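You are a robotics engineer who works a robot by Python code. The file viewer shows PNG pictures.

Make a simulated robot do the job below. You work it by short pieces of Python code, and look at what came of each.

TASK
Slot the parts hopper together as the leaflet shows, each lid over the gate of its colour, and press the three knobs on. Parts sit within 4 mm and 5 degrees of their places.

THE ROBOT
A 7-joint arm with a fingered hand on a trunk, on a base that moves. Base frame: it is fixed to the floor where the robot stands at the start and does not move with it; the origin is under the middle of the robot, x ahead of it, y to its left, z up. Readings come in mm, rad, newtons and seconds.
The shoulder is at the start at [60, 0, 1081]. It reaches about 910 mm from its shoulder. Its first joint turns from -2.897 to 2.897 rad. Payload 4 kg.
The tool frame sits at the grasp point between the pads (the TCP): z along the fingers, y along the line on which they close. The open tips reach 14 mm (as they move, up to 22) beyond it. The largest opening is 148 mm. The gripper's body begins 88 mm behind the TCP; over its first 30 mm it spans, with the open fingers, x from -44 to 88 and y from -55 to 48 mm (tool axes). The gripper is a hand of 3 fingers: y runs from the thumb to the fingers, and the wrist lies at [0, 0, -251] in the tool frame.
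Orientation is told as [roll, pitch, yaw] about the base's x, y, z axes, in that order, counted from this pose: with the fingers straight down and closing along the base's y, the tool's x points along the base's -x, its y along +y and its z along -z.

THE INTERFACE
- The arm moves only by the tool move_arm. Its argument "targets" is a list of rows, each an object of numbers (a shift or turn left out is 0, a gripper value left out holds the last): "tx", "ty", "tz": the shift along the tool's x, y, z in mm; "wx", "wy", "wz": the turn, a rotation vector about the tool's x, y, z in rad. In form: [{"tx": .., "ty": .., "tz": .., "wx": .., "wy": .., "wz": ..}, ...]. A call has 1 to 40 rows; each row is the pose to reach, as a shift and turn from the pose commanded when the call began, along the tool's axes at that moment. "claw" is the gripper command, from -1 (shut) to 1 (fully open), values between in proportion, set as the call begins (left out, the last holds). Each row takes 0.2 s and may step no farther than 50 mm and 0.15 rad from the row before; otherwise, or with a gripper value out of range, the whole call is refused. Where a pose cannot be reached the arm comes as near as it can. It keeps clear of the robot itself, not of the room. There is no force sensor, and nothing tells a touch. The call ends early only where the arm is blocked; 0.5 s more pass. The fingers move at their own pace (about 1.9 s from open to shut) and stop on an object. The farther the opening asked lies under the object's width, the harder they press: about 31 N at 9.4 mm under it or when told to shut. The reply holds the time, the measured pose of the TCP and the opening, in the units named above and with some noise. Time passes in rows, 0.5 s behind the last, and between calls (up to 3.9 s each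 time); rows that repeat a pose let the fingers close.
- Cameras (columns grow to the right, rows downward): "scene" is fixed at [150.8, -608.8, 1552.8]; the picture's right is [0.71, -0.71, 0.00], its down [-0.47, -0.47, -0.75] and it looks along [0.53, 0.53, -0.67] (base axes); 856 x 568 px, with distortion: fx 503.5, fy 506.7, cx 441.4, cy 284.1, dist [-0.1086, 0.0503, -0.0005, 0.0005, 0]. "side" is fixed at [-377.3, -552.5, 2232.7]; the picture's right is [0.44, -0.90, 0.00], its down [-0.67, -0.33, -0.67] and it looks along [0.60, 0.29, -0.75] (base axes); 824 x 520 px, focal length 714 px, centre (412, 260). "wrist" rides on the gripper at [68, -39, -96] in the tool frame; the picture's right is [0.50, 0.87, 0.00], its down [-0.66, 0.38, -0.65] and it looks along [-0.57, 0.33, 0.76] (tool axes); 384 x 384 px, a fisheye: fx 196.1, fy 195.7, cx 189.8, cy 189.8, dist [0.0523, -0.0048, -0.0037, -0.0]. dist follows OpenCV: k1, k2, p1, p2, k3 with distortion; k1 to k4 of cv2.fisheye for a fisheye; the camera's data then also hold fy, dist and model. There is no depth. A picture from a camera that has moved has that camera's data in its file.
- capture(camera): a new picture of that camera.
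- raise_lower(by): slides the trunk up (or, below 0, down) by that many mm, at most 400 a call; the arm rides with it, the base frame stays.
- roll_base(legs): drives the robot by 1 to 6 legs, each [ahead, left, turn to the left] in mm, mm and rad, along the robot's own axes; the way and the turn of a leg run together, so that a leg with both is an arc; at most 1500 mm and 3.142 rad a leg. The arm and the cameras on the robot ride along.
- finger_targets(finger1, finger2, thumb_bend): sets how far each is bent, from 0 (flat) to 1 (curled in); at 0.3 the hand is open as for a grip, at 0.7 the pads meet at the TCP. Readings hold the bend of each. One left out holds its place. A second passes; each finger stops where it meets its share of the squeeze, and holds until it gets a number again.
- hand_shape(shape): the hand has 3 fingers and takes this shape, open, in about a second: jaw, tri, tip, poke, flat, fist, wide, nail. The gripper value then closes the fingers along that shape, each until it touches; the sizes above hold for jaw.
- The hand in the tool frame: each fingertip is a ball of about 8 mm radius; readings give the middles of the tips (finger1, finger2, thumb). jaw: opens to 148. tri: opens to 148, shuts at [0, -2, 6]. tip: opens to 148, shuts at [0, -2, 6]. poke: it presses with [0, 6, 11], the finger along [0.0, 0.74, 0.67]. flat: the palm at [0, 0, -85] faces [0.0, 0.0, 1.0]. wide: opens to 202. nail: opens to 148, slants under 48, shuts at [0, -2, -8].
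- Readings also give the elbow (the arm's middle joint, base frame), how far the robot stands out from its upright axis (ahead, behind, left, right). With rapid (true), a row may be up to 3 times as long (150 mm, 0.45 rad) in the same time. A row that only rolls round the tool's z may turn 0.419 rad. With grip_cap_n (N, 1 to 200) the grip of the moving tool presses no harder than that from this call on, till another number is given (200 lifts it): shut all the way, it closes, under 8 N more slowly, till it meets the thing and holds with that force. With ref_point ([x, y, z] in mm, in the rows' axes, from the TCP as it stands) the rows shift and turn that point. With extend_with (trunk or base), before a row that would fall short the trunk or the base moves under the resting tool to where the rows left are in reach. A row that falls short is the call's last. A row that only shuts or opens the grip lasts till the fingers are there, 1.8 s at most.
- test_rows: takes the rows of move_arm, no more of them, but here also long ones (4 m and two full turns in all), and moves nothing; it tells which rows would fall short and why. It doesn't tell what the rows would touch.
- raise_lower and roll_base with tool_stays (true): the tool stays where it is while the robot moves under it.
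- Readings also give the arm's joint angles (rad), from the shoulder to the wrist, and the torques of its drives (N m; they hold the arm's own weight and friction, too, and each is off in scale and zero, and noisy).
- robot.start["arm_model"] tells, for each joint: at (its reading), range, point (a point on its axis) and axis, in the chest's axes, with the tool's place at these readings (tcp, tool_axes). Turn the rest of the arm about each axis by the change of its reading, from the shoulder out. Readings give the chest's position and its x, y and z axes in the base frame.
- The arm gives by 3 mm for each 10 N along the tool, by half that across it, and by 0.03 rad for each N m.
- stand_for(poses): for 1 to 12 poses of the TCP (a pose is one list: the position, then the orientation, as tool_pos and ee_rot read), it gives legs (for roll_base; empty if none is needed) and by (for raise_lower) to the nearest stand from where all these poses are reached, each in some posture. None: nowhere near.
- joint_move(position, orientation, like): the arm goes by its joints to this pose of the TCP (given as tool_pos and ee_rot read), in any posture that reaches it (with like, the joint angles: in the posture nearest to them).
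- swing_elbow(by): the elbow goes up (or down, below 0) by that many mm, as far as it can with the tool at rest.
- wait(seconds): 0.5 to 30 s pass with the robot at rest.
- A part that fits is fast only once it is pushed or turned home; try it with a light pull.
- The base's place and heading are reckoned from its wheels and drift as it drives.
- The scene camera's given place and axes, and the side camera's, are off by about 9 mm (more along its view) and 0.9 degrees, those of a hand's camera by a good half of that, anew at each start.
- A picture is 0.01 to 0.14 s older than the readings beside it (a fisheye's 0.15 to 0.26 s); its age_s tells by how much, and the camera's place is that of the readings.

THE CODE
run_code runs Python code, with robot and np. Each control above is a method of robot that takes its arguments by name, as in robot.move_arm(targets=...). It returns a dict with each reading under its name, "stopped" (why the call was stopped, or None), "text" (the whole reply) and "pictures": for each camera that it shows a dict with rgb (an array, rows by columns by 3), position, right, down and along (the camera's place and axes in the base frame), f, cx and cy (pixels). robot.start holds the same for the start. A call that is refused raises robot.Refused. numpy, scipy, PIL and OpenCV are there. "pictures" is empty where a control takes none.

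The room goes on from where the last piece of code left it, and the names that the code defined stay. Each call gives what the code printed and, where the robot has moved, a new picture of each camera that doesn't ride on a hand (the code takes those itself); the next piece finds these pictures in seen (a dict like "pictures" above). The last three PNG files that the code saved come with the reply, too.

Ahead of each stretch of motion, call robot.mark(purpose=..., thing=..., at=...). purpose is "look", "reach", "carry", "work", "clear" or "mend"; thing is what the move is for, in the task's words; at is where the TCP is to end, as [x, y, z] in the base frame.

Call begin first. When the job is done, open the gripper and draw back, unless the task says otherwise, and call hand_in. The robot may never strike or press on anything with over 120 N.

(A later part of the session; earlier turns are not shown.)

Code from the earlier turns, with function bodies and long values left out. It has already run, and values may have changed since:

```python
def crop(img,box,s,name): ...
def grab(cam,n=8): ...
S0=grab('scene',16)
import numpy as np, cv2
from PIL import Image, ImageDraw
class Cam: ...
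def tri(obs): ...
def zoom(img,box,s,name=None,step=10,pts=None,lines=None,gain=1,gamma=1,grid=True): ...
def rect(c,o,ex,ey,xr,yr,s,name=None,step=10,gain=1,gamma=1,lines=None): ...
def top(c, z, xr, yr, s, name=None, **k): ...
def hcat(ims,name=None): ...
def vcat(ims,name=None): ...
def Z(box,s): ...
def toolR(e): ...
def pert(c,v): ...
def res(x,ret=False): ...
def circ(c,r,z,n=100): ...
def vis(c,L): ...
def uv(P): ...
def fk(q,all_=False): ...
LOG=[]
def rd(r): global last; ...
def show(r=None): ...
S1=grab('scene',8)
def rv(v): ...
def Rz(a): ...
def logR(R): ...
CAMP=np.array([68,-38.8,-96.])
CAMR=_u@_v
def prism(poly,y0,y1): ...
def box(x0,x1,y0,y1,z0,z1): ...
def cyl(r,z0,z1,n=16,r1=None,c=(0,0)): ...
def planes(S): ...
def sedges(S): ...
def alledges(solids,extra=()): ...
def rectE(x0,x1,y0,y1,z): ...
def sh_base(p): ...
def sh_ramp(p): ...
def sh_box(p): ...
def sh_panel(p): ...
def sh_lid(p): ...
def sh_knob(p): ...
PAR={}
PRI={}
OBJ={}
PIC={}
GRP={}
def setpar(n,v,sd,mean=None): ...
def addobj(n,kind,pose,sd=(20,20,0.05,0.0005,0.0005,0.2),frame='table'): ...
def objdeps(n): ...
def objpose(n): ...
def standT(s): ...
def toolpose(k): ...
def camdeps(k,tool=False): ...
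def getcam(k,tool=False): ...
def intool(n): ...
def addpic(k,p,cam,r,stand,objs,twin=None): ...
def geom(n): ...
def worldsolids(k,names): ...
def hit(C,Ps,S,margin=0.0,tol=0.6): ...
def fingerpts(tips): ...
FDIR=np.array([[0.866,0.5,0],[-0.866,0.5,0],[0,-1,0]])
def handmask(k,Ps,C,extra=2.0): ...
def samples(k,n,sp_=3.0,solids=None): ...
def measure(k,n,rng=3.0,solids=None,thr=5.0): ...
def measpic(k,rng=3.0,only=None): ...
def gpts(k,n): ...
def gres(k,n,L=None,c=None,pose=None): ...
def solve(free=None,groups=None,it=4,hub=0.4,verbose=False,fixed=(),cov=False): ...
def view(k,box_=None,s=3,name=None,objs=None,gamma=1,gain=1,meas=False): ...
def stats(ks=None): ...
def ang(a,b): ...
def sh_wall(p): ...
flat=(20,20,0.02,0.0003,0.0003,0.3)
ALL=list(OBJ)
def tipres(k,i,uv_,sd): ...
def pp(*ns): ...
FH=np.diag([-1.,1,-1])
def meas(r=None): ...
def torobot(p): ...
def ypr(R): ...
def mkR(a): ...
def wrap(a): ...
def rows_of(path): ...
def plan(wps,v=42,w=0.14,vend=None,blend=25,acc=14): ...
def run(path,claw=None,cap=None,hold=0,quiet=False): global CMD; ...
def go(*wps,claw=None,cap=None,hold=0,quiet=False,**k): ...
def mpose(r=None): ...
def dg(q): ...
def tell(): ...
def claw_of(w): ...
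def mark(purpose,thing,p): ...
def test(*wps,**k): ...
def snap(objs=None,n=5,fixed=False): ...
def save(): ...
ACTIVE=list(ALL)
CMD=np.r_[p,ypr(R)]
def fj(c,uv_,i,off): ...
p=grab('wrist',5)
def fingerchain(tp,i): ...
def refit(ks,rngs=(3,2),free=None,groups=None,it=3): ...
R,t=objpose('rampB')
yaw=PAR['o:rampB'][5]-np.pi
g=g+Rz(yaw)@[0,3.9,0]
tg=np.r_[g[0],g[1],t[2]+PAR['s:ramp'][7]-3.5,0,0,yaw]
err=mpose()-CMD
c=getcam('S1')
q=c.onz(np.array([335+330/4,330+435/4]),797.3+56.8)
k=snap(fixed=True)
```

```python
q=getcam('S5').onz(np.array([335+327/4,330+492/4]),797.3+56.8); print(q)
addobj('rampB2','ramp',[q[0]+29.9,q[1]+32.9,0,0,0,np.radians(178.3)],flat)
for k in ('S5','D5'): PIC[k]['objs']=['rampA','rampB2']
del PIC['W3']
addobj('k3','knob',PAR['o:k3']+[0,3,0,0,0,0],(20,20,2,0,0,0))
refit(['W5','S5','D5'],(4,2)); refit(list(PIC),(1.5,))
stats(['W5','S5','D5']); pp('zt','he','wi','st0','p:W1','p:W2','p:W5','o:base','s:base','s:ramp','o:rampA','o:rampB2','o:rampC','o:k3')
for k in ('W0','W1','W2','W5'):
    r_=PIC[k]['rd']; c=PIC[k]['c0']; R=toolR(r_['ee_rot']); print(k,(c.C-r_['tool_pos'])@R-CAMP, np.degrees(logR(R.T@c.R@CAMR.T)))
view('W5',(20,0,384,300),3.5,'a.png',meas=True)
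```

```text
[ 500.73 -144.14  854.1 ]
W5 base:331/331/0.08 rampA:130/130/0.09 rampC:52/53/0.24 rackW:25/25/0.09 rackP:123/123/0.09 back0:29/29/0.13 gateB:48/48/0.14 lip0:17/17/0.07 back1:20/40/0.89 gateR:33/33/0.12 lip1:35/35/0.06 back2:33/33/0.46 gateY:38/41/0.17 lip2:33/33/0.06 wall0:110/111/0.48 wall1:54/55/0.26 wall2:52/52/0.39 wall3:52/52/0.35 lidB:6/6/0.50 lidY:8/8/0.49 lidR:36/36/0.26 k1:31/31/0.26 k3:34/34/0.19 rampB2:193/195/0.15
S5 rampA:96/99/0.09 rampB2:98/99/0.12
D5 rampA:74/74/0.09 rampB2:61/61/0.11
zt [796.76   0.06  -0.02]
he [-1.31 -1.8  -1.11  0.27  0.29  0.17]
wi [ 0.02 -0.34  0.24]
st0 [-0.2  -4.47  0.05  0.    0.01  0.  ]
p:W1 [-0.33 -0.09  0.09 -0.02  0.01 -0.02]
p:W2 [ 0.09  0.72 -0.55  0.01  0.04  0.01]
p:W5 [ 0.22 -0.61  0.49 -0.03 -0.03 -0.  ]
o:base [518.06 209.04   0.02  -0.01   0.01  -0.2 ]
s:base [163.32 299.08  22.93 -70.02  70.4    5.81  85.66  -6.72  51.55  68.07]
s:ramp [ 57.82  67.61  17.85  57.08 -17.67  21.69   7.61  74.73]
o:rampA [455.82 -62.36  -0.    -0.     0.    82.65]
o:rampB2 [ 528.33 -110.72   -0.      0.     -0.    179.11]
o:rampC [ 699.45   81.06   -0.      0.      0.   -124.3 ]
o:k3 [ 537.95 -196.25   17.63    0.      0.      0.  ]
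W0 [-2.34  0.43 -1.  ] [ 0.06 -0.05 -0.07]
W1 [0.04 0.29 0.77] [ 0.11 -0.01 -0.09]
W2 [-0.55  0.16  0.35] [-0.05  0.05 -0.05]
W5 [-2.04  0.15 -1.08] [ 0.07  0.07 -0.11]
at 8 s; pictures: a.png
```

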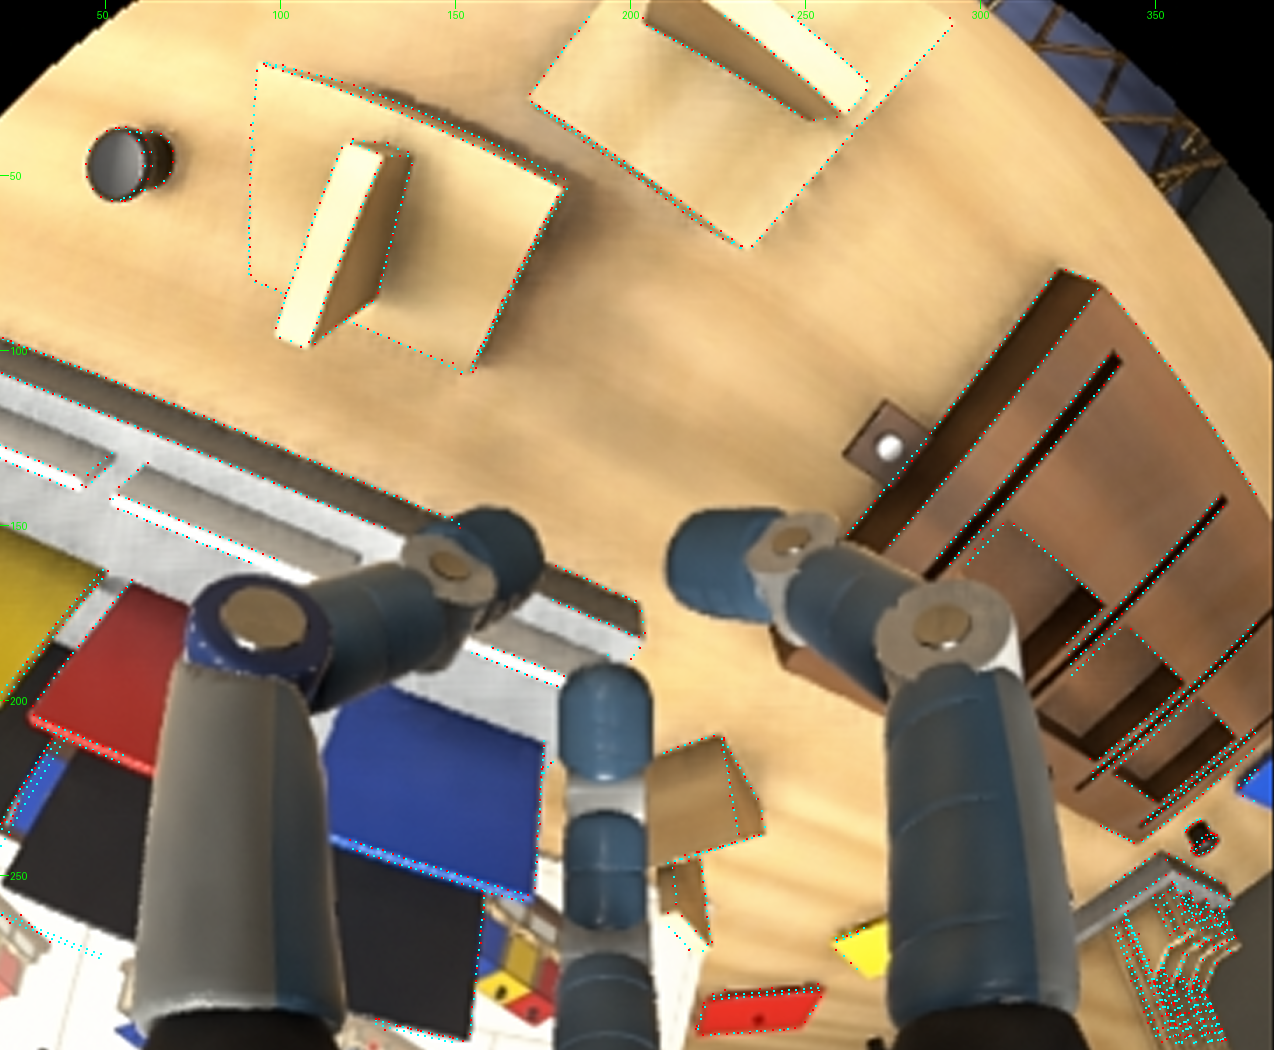

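```python
for k in PIC:
    if 'p:'+k in PRI: PRI['p:'+k][1][:3]=0.5
_addpic=addpic
def addpic(k,p,cam,*a,**kw):
    _addpic(k,p,cam,*a,**kw)
    if cam=='wrist': PRI['p:'+k][1][:3]=0.5
def ppose(k):
    R,t=toolpose(k); a=ypr(R@FH); a[2]=CMD[5]+wrap(a[2]-CMD[5]); return np.r_[t,a]
def rampgrasp(n,flip,yawref):
    R,t=objpose(n); g=t+R@[2,0,0]; yaw=ypr(R)[2]+(np.pi if flip else 0); yaw=yawref+wrap(yaw-yawref)
    g=g+Rz(yaw)@[0,3.9,0]; return np.r_[g[0],g[1],t[2]+PAR['s:ramp'][7]-3.5,0,0,yaw]
err=ppose('W5')-CMD; print(dg(err))
tg=rampgrasp('rampB2',True,0); print(dg(tg))
mark('reach','ramp',tg)
go(tg+[0,0,26,0,0,0]-err,hold=1)
k=snap(); refit([k],(3,1.5)); stats([k]); pp('he','p:'+k,'o:rampB2')
tg=rampgrasp('rampB2',True,0); print('target',dg(tg),'at',dg(ppose(k)),'err',dg(ppose(k)-CMD))
view(k,None,3,'a.png')
```

```text
[-1.14 -0.23  0.48  0.25 -0.02  0.13]
[ 526.39 -106.79  867.65    0.      0.     -0.89]
t 9.8 pose [ 528.7  -105.43  893.3    -0.23   -0.28   -1.07] err [ 1.17  1.14  0.13  0.01 -0.3  -0.06] w 28.3
   tips [[18.7, 10.3, 6.0], [-18.3, 11.2, 5.9], [-0.4, -21.9, 5.8]] q [0.653, 0.841, -0.255, 1.553, 0.271, 0.778, -2.583] tq [-0.22, -17.03, -1.82, -4.56, -0.08, -0.12, 0.03] cz 1151.2
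picture W6
W6 base:228/228/0.08 rampA:189/190/0.14 rampC:61/63/0.15 rackW:20/20/0.06 rackP:97/98/0.12 back0:16/16/0.40 gateB:38/38/0.31 lip0:23/23/0.15 back1:9/9/0.07 gateR:29/29/0.18 lip1:30/30/0.16 back2:25/43/0.52 gateY:41/41/0.20 lip2:25/25/0.12 wall0:78/78/0.58 wall1:37/37/0.30 wall2:35/37/0.50 wall3:29/29/0.42 lidB:7/7/0.38 lidR:19/19/0.63 k1:25/25/0.29 k3:32/32/0.18 rampB2:151/153/0.25
he [-1.33 -2.01 -1.07  0.23  0.28  0.05]
p:W6 [-0.66 -0.76  0.62  0.06  0.    0.03]
o:rampB2 [ 528.95 -110.29   -0.      0.      0.    179.24]
target [ 527.01 -106.36  867.46    0.      0.     -0.76] at [ 528.22 -106.27  893.9    -0.17   -0.22   -1.02] err [ 0.69  0.3   0.73  0.08 -0.24 -0.  ]
at 10 s; pictures: scene, side, a.png
```

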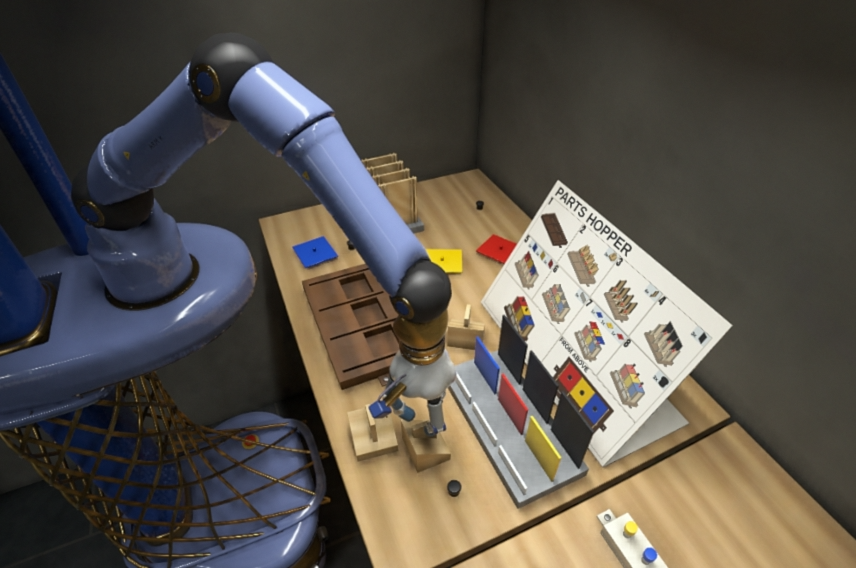

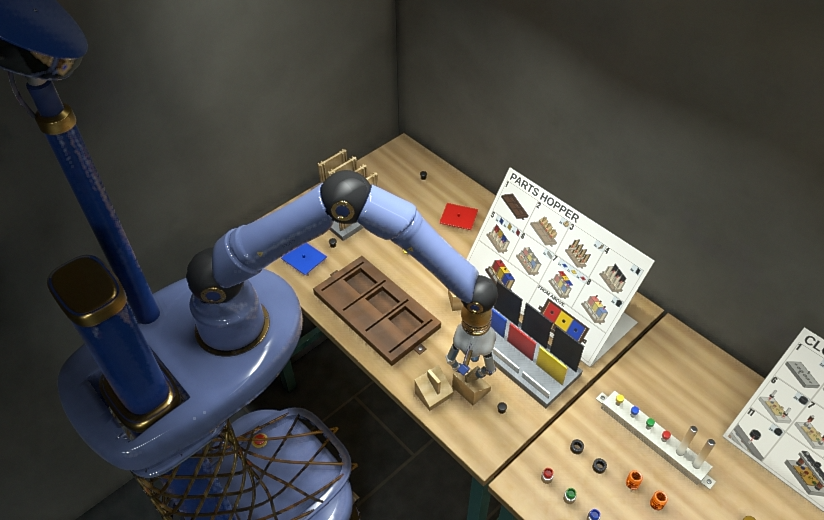

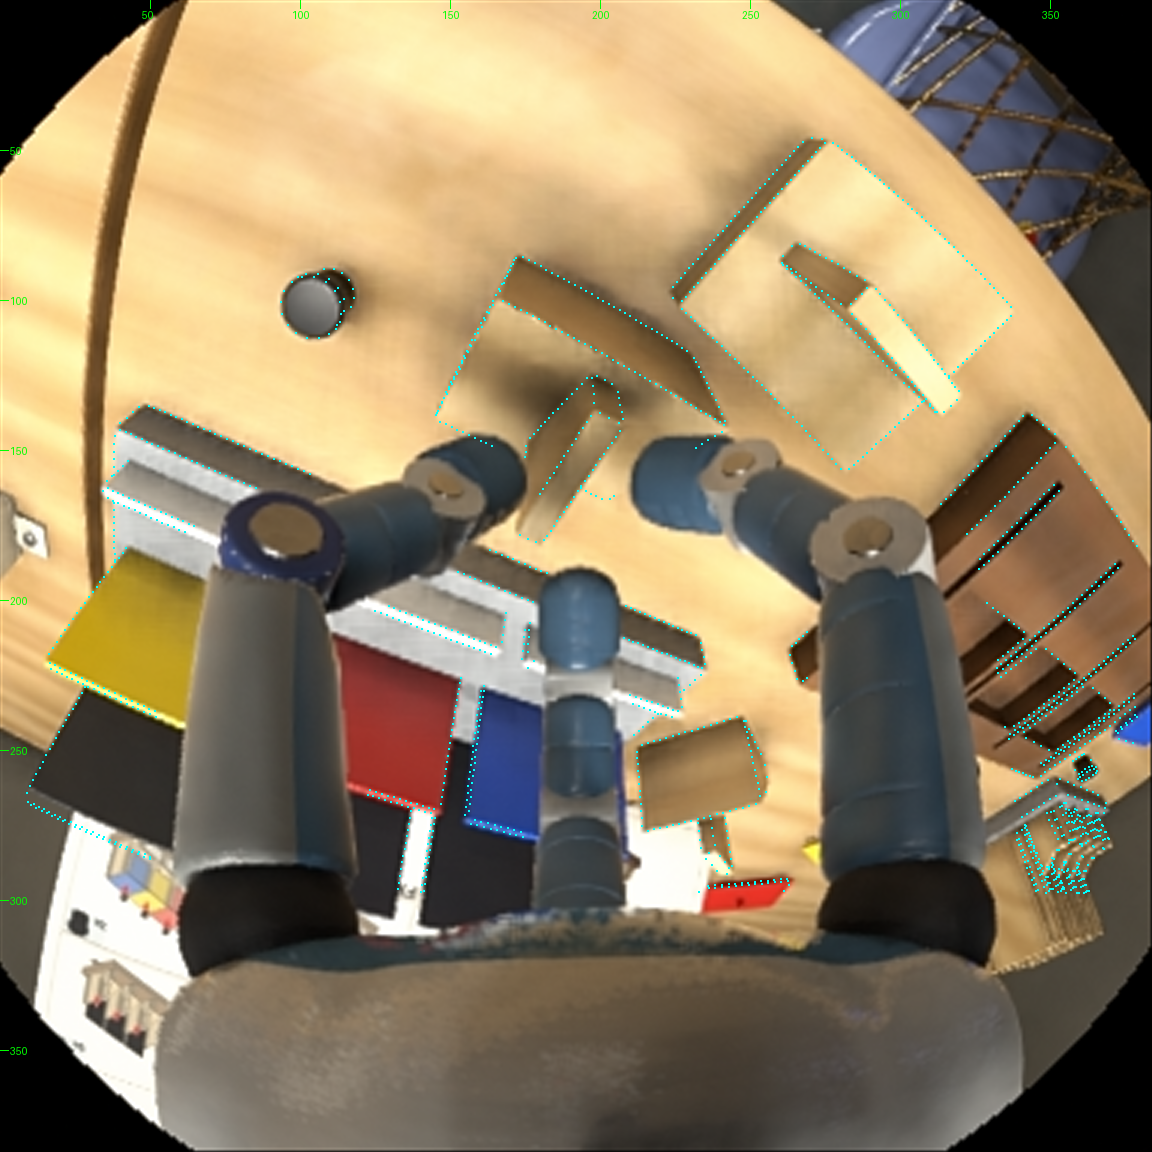

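```python
err=ppose(k)-CMD
go(tg-err,v=15)
mark('reach','ramp',tg)
run([CMD.copy()],claw=-1)
ACTIVE.remove('rampB2')
def hold(n,kind,src,k=None,sd=(3,3,3,0.05,0.05,0.05)):
    """new object n in the hand frame, where src stood before"""
    R,t=objpose(src); m=ppose(k) if k else mpose(); Rh=mkR(m[3:]); Rr=Rh.T@R; y=ypr(Rr)[2]; tl=logR(Rz(-y)@Rr)
    addobj(n,kind,np.r_[Rh.T@(t-m[:3]),tl[0],tl[1],y],sd,'tool')
hold('h1','ramp','rampB2'); pp('o:h1')
k=snap(ACTIVE+['h1']); view(k,(60,20,330,290),4,'a.png')
src=np.float32([[558,180],[732.5,325],[603,466],[481,302]]); dst=np.float32([[0,0],[2400,0],[2400,1714],[0,1714]])
H=cv2.getPerspectiveTransform(src,dst); A=cv2.warpPerspective((S0['rgbf']*2+S1['rgbf'])/3,H,(2400,1714),flags=cv2.INTER_LANCZOS4)
A=A+1.2*(A-cv2.GaussianBlur(A,(0,0),9))
Image.fromarray(np.clip(A[170:680,600:2400],0,255).astype(np.uint8)).save('b.png')
```

```text
t 10.9 pose [ 524.46 -106.38  866.5     0.06    0.23   -0.61] err [-1.86  0.27 -0.23  0.14 -0.01  0.14] w 28.3
   tips [[18.0, 11.2, 5.7], [-18.3, 11.2, 5.9], [-0.4, -21.9, 5.8]] q [0.667, 0.894, -0.237, 1.548, 0.271, 0.738, -2.59] tq [0.34, -17.07, -1.24, -4.13, 0.0, 0.0, -0.01] cz 1151.2
t 12.2 pose [ 524.48 -106.16  866.2     0.06    0.11   -0.61] err [-1.83  0.5  -0.53  0.14 -0.13  0.14] w 9.1
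   tips [[12.0, 6.9, 6.1], [-7.6, 5.1, 7.0], [0.0, -15.6, 7.4]] q [0.667, 0.892, -0.237, 1.55, 0.272, 0.735, -2.59] tq [0.39, -17.17, -1.7, -4.65, -0.11, -0.09, -0.02] cz 1151.2
o:h1 [  4.65  -4.15 -70.18  -0.02   0.17 179.86]
picture W7
at 12 s; pictures: scene, side, a.png, b.png
```

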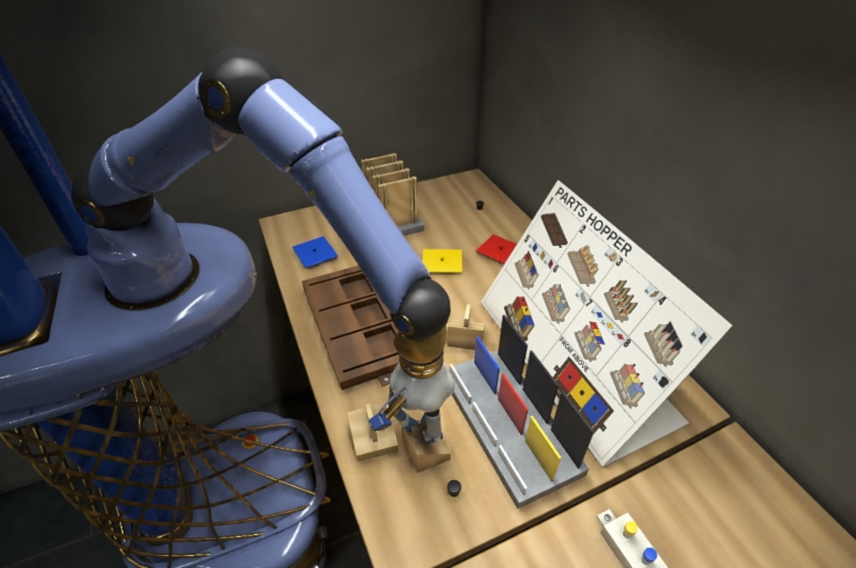

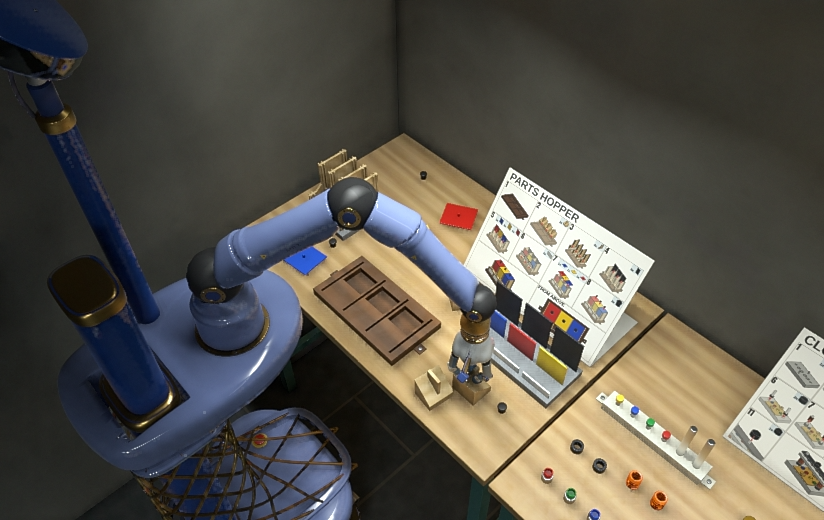

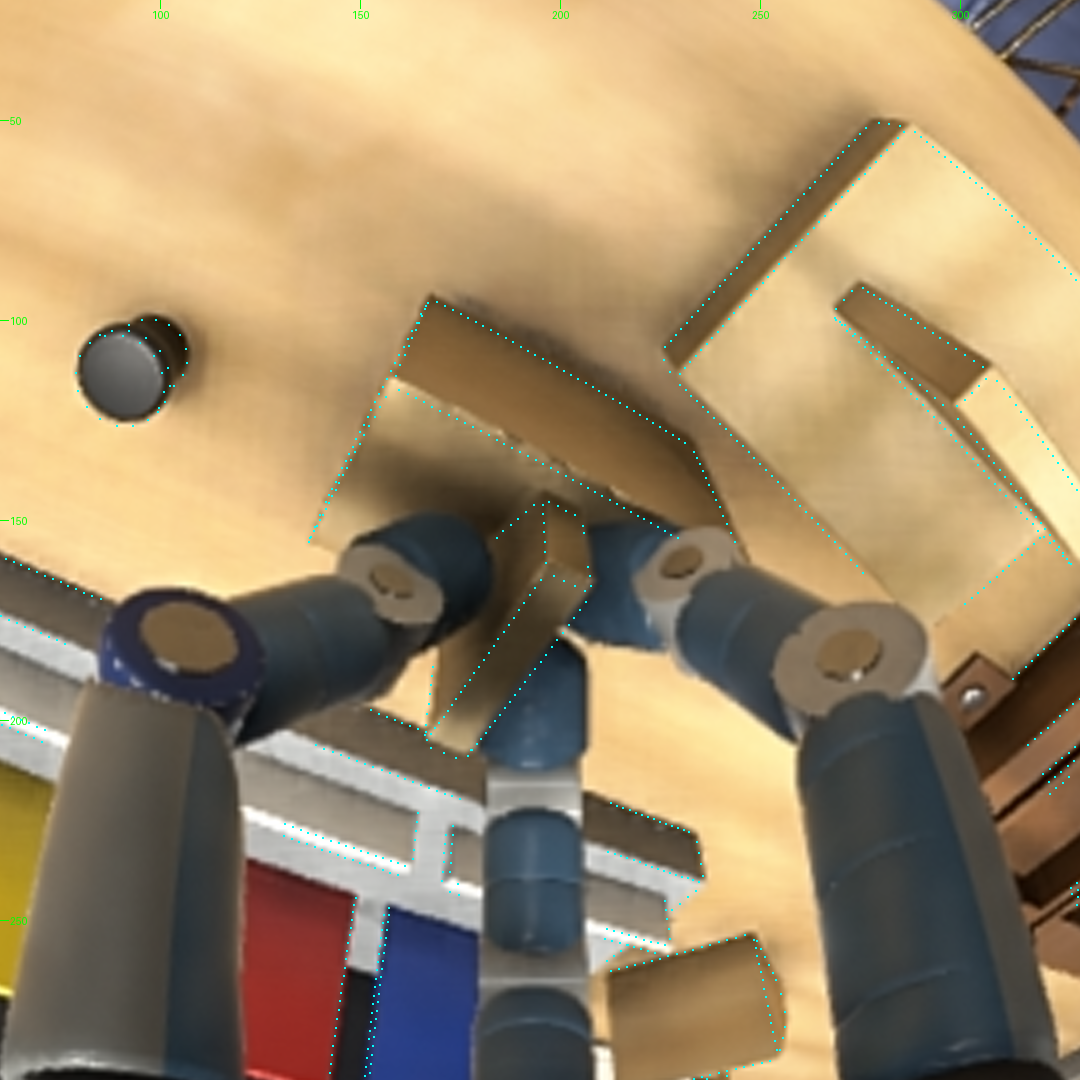

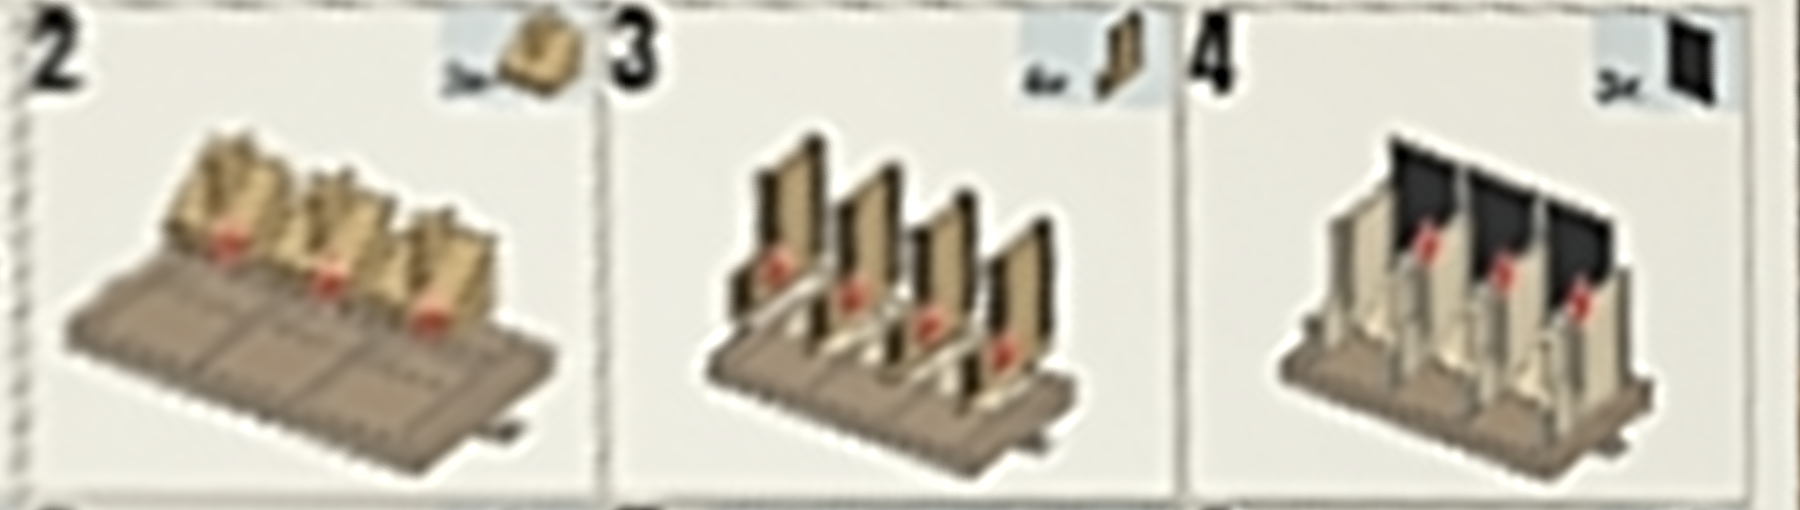

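```python
del PIC['W7']
HIST=[]
def rec(k): HIST.append(dict(k=k,cmd=CMD.copy(),q=np.array(last['joint angles']),m=mpose(),li=len(LOG)-1))
def toolfor(h,Rw,tw,yawref):
    """hand pose that puts the held object h at (Rw,tw)"""
    p=PAR['o:'+h]; Ro=Rz(p[5])@rv([p[3],p[4],0]); Rh=Rw@Ro.T; a=ypr(Rh); a[2]=yawref+wrap(a[2]-yawref); return np.r_[tw-Rh@p[:3],a]
def pocket(i,dz):
    R,t=objpose('base'); s=PAR['s:base']; return R,t+R@[(s[7]+s[8])/2,(i-1)*s[6],s[2]+dz]
tg=toolfor('h1',*pocket(2,0),-np.pi); print(dg(tg))
a=CMD+[0,0,80,0,0,0]; b=tg+[0,0,50,0,0,0]; c=tg+[0,0,8,0,0,0]
test(a,b,c)
mark('carry','ramp',tg-[0,0,15,0,0,0])
go(a,b,c,hold=1,blend=(35,18),vend=6)
k=snap(ACTIVE+['h1']); rec(k); view(k,None,3,'a.png')
```

```text
[ 545.04  290.9   889.85    0.09   -0.21 -179.96]
27 rows: every row is in reach
fingertips at the last pose, as now bent (base frame): [[621.0, 69.0, 892.0], [604.0, 78.0, 891.0], [618.0, 95.0, 891.0]]
t 18.2 pose [ 544.06  291.    897.8     0.     -0.34 -179.67] err [-0.97  0.1  -0.05 -0.09 -0.13  0.29] w 10.0
   tips [[6.6, 3.8, 2.8], [-4.3, 3.4, 3.6], [0.3, -12.4, 4.9]] q [-0.798, 0.74, -0.906, 2.206, 1.0, 0.682, 0.721] tq [0.45, -11.81, -3.92, -2.97, 0.03, -0.07, -0.04] cz 1150.8
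picture W8
at 18 s; pictures: scene, side, a.png
```

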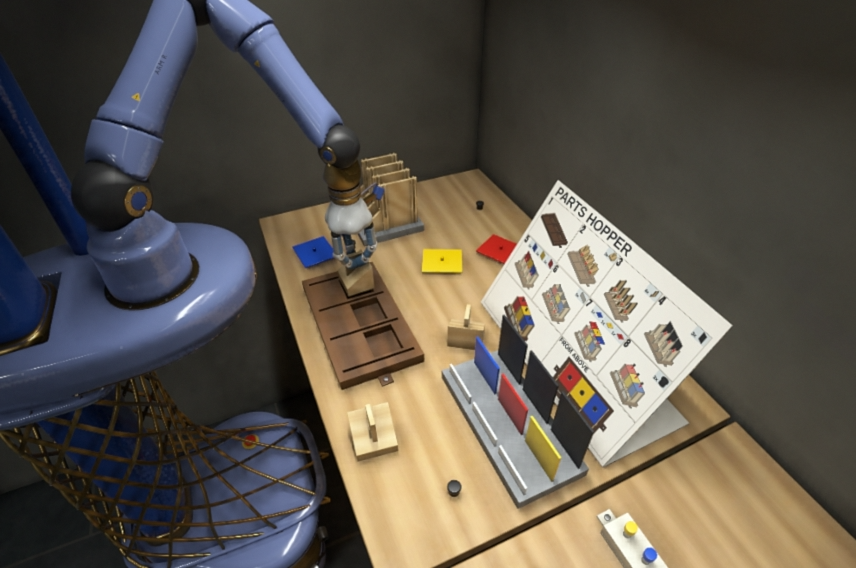

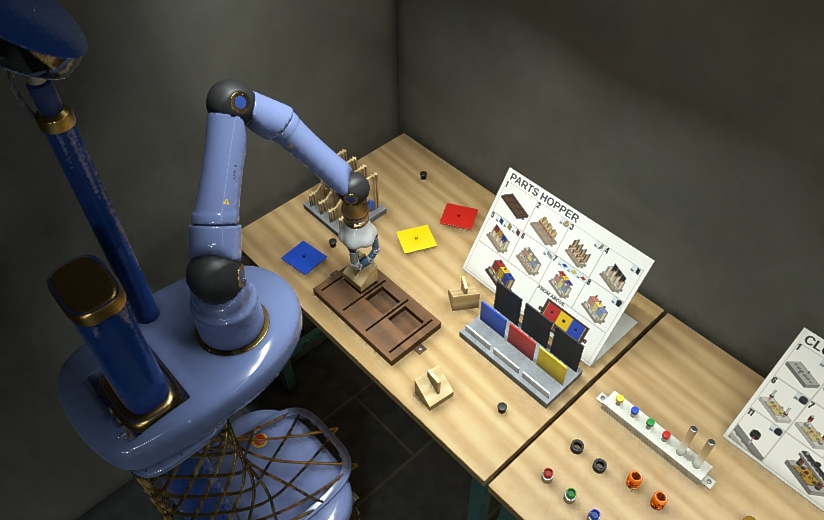

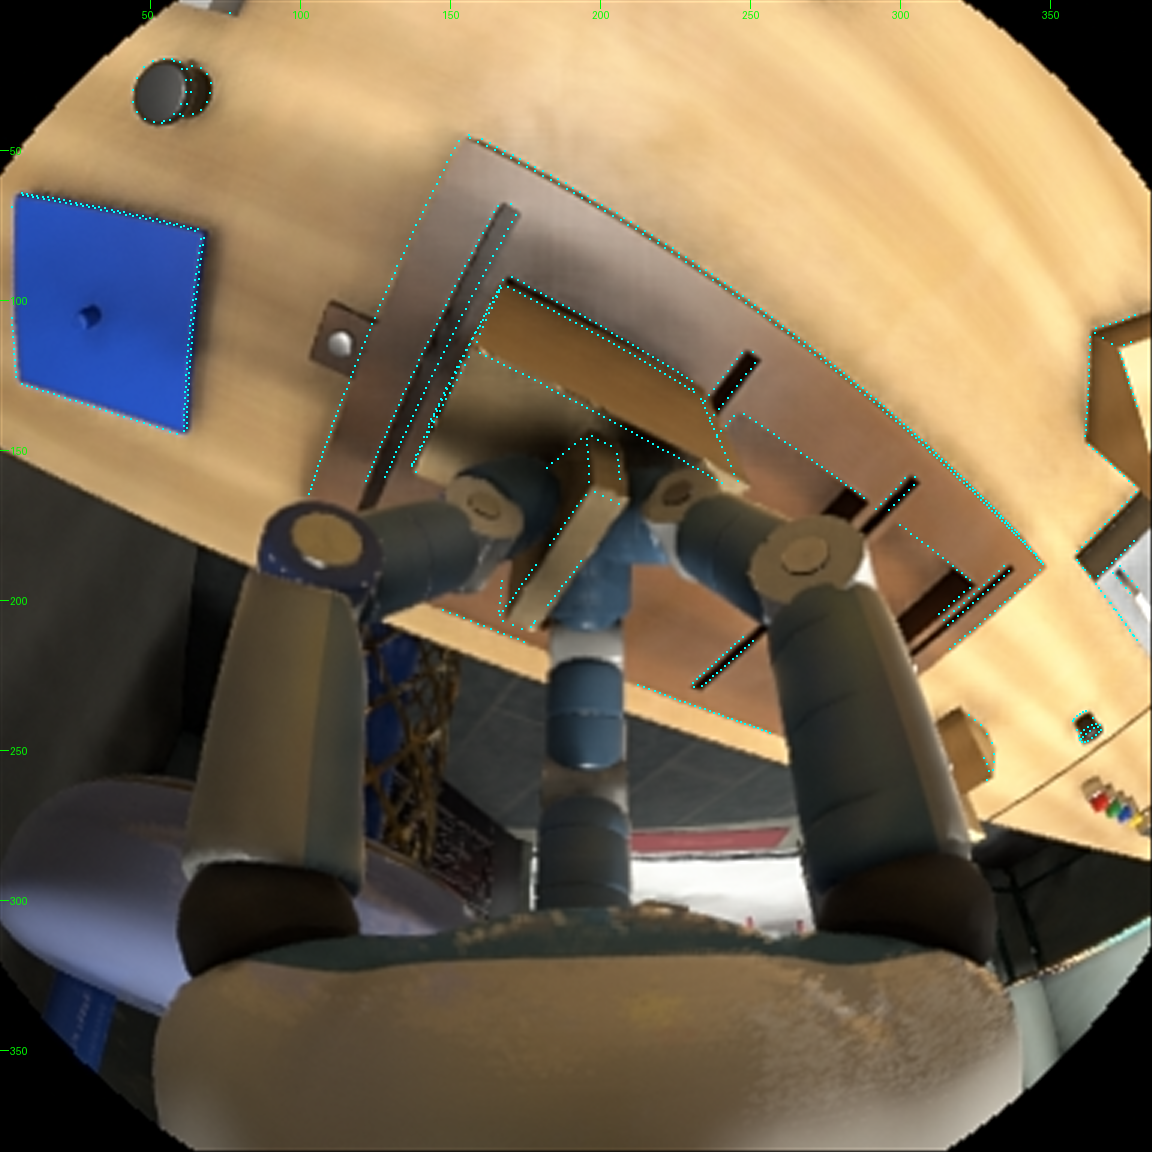

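```python
refit([k],(4,2,1.5)); refit(list(PIC),(1.5,)); stats([k]); pp('zt','he','wi','p:W5','p:W6','p:'+k,'o:h1','o:base','s:base','s:ramp')
def heldworld(h,k):
    R,t=objpose(h); Rt,tt=toolpose(k); return Rt@R,Rt@t+tt
def rel(h,k,Rw,tw):
    R,t=heldworld(h,k); return np.r_[Rw.T@(t-tw),np.degrees(logR(Rw.T@R))]
print('ramp vs pocket',rel('h1',k,*pocket(2,0)),'err',dg(ppose(k)-CMD))
view(k,(120,70,270,230),7,'a.png',meas=True,gamma=0.8)
zoom(PIC[k]['c0'].imgf,(120,70,270,230),7,'b.png',gamma=0.7)
```

```text
W8 base:416/424/0.16 rampA:8/8/0.13 rampC:32/32/0.13 rackP:31/31/0.14 lip0:5/5/0.38 lidB:118/118/0.15 k1:33/34/0.15 k3:29/29/0.21 h1:161/162/0.25
zt [796.3    0.03  -0.03]
he [-1.43 -2.06 -1.02  0.3   0.31  0.05]
wi [ 0.01 -0.34  0.11]
p:W5 [ 0.6  -0.2   0.33 -0.05 -0.03  0.  ]
p:W6 [-0.67 -0.83  0.76  0.06  0.    0.04]
p:W8 [-0.    0.09 -0.14  0.02 -0.01 -0.04]
o:h1 [  2.9   -4.22 -68.53   0.01   0.64 181.88]
o:base [517.95 209.09   0.02  -0.01   0.01  -0.08]
s:base [163.24 299.01  23.19 -70.02  69.88   5.97  85.71  -6.73  51.56  68.14]
s:ramp [ 57.8   67.51  18.03  57.2  -17.75  21.77   7.6   74.97]
ramp vs pocket [1.19 0.61 9.47 0.01 0.2  2.24] err [-1.    0.22 -0.28 -0.05 -0.25  0.23]
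at 18 s; pictures: a.png, b.png
```

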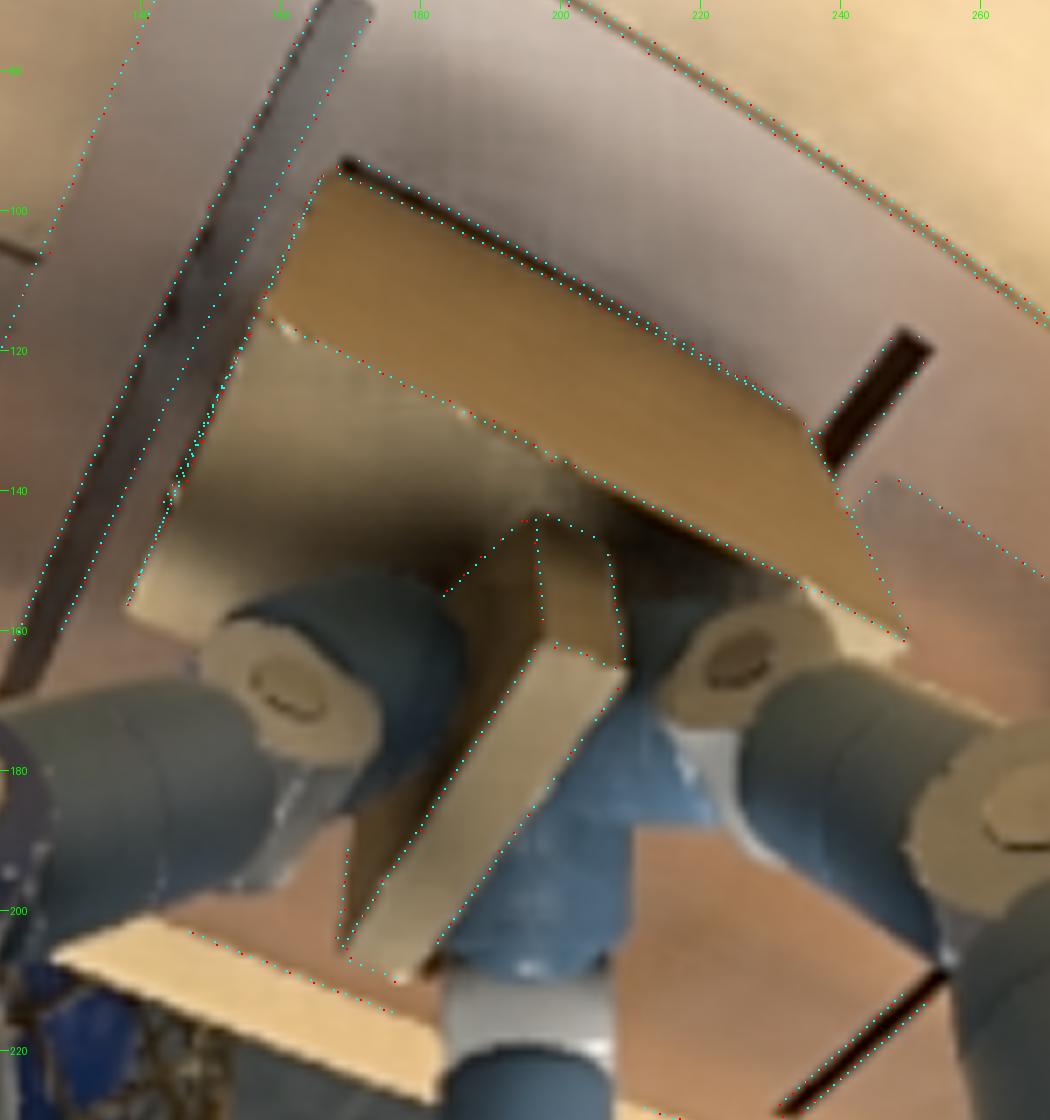

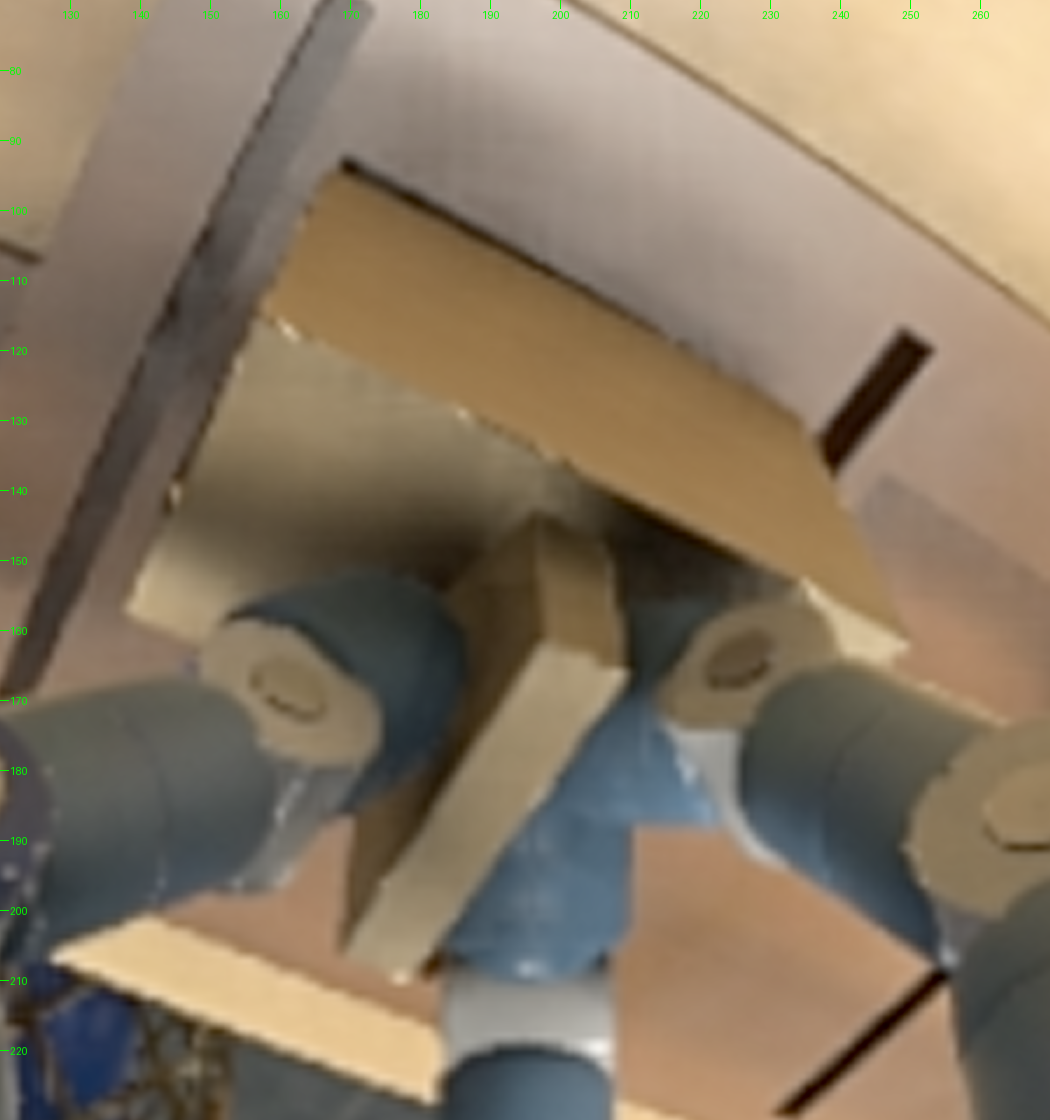

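```python
NH=[1]
def rehold(h,sd=(1,1,1,0.02,0.02,0.02)):
    NH[0]+=1; n='h%d'%NH[0]; addobj(n,OBJ[h]['kind'],PAR['o:'+h].copy(),sd,'tool'); return n
def look(h=None,rngs=(3,1.5),objs=None,extra=(),glob=False):
    global H
    objs=list(objs or ACTIVE)
    if h: H=rehold(h); objs=objs+[H]
    k=snap(objs); rec(k)
    free=['p:'+k]+(['o:'+H] if h else [])+['o:'+e for e in extra]
    gs=[(k,n) for n in objs]+[g for g in GRP if g[1] in extra]
    refit([k],rngs,free,gs)
    if glob: refit([k],(1.5,))
    return k
tg=toolfor('h1',*pocket(2,2.2),-np.pi); err=ppose(k)-CMD
go(tg-err,v=4,w=0.02,hold=1)
k=look('h1'); pp('o:'+H,'p:'+k); print('ramp vs pocket',rel(H,k,*pocket(2,0)),'err',dg(ppose(k)-CMD))
view(k,(120,70,270,230),7,'a.png',gamma=0.8)
```

```text
t 19.0 pose [ 542.26  290.1   890.5    -0.02   -0.46 -181.91] err [-1.18 -0.12 -0.09 -0.07 -0.05  0.29] w 10.0
   tips [[6.6, 3.8, 2.8], [-4.3, 3.4, 3.6], [0.3, -12.4, 4.9]] q [-0.785, 0.756, -0.89, 2.21, 1.03, 0.672, 0.737] tq [0.0, -12.05, -4.17, -2.94, 0.01, -0.08, -0.03] cz 1150.8
picture W9
o:h2 [  2.81  -4.27 -68.64   0.09   0.53 182.03]
p:W9 [ 1.11 -0.17  0.26 -0.   -0.02  0.15]
ramp vs pocket [ 0.84 -0.2   2.42  0.1   0.1   0.36] err [ 0.   -0.06  0.03 -0.02 -0.05  0.45]
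at 19 s; pictures: scene, side, a.png
```

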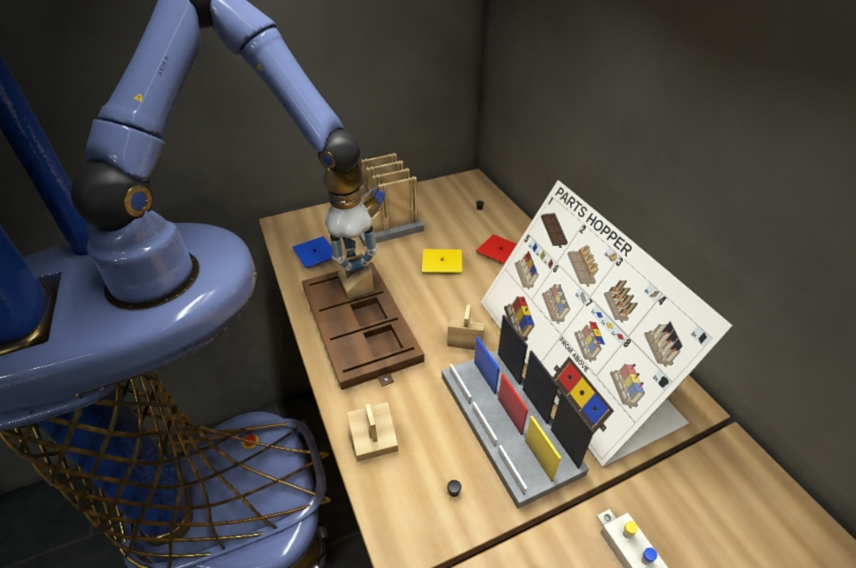

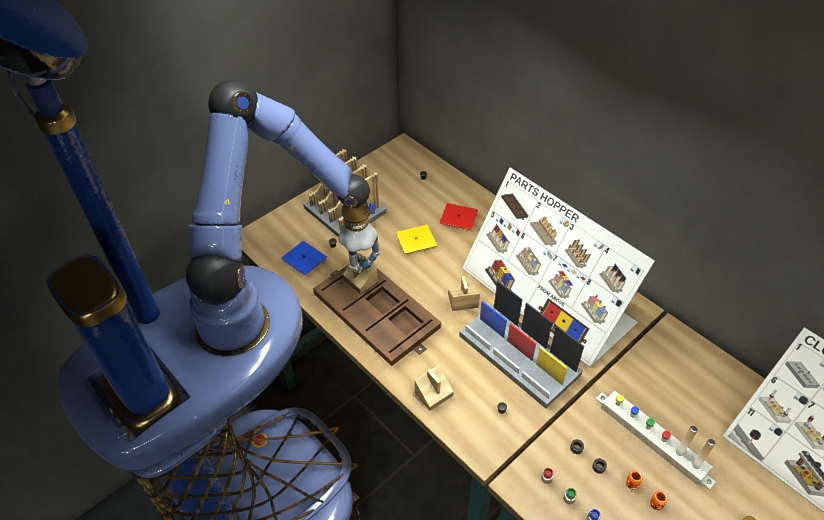

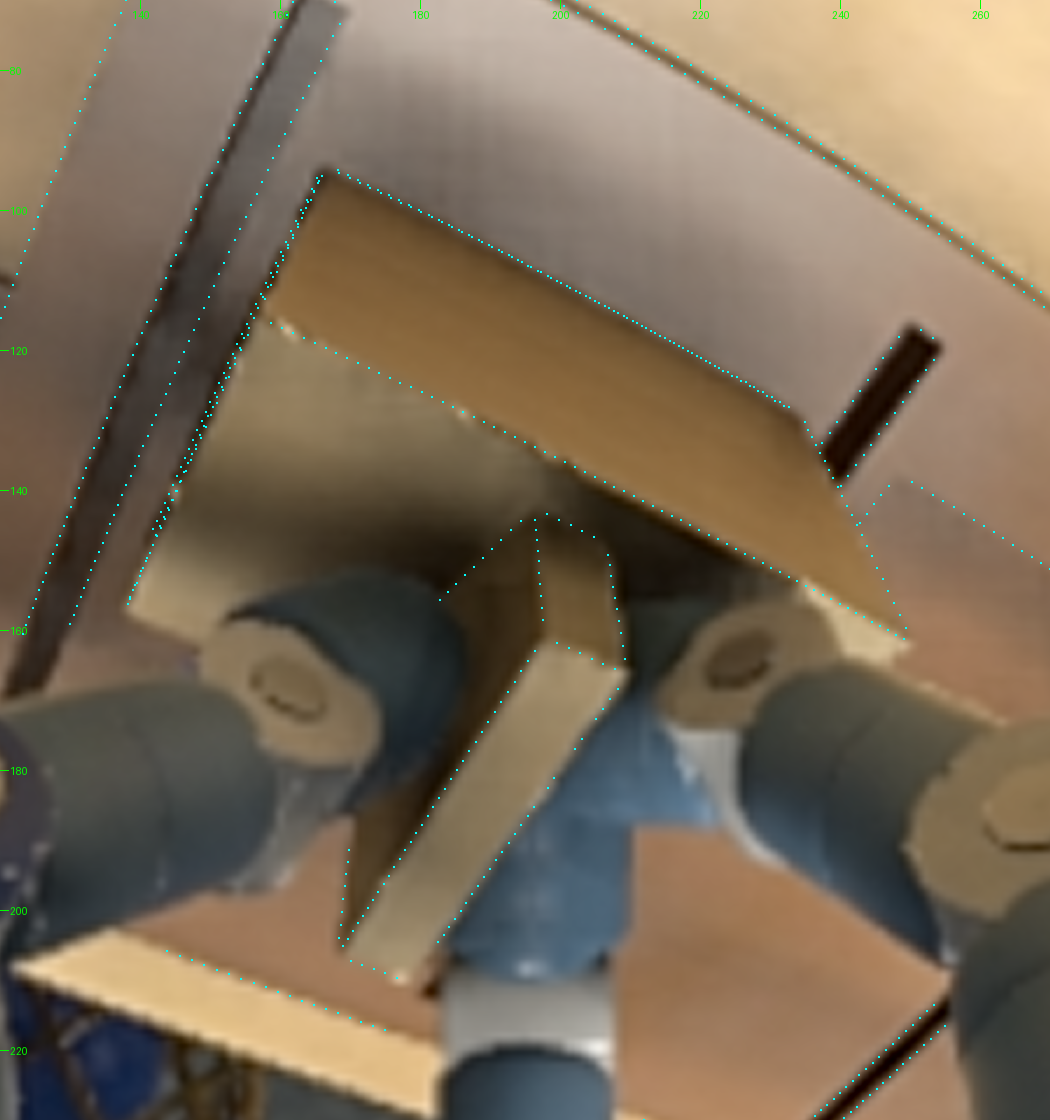

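```python
tg=toolfor(H,*pocket(2,0),-np.pi); err=ppose(k)-CMD
run([tg-err+[0,0,1.8,0,0,0],tg-err+[0,0,0.6,0,0,0],tg-err+[0,0,-1.5,0,0,0],tg-err+[0,0,-4,0,0,0]],hold=1)
k=look(H); pp('o:'+H,'p:'+k); print('ramp vs pocket',rel(H,k,*pocket(2,0)),'err',dg(ppose(k)-CMD))
view(k,(120,70,270,230),7,'a.png',gamma=0.8)
```

```text
t 20.3 pose [ 541.95  291.48  884.1     0.04   -0.4  -182.37] err [-0.51  0.96 -0.07  0.09  0.1   0.19] w 10.0
   tips [[6.6, 3.8, 2.8], [-3.9, 5.7, 3.8], [0.3, -12.4, 4.9]] q [-0.773, 0.768, -0.874, 2.208, 1.045, 0.661, 0.731] tq [-0.39, -12.52, -4.17, -2.54, -0.04, -0.07, 0.04] cz 1150.8
picture W10
o:h3 [  3.23  -4.05 -68.56  -0.03   0.82 182.12]
p:W10 [ 0.81 -0.88  0.23 -0.03 -0.04  0.02]
ramp vs pocket [-0.14 -0.04 -3.78 -0.07  0.41 -0.18] err [0.42 0.04 0.17 0.03 0.07 0.17]
at 20 s; pictures: scene, side, a.png
```

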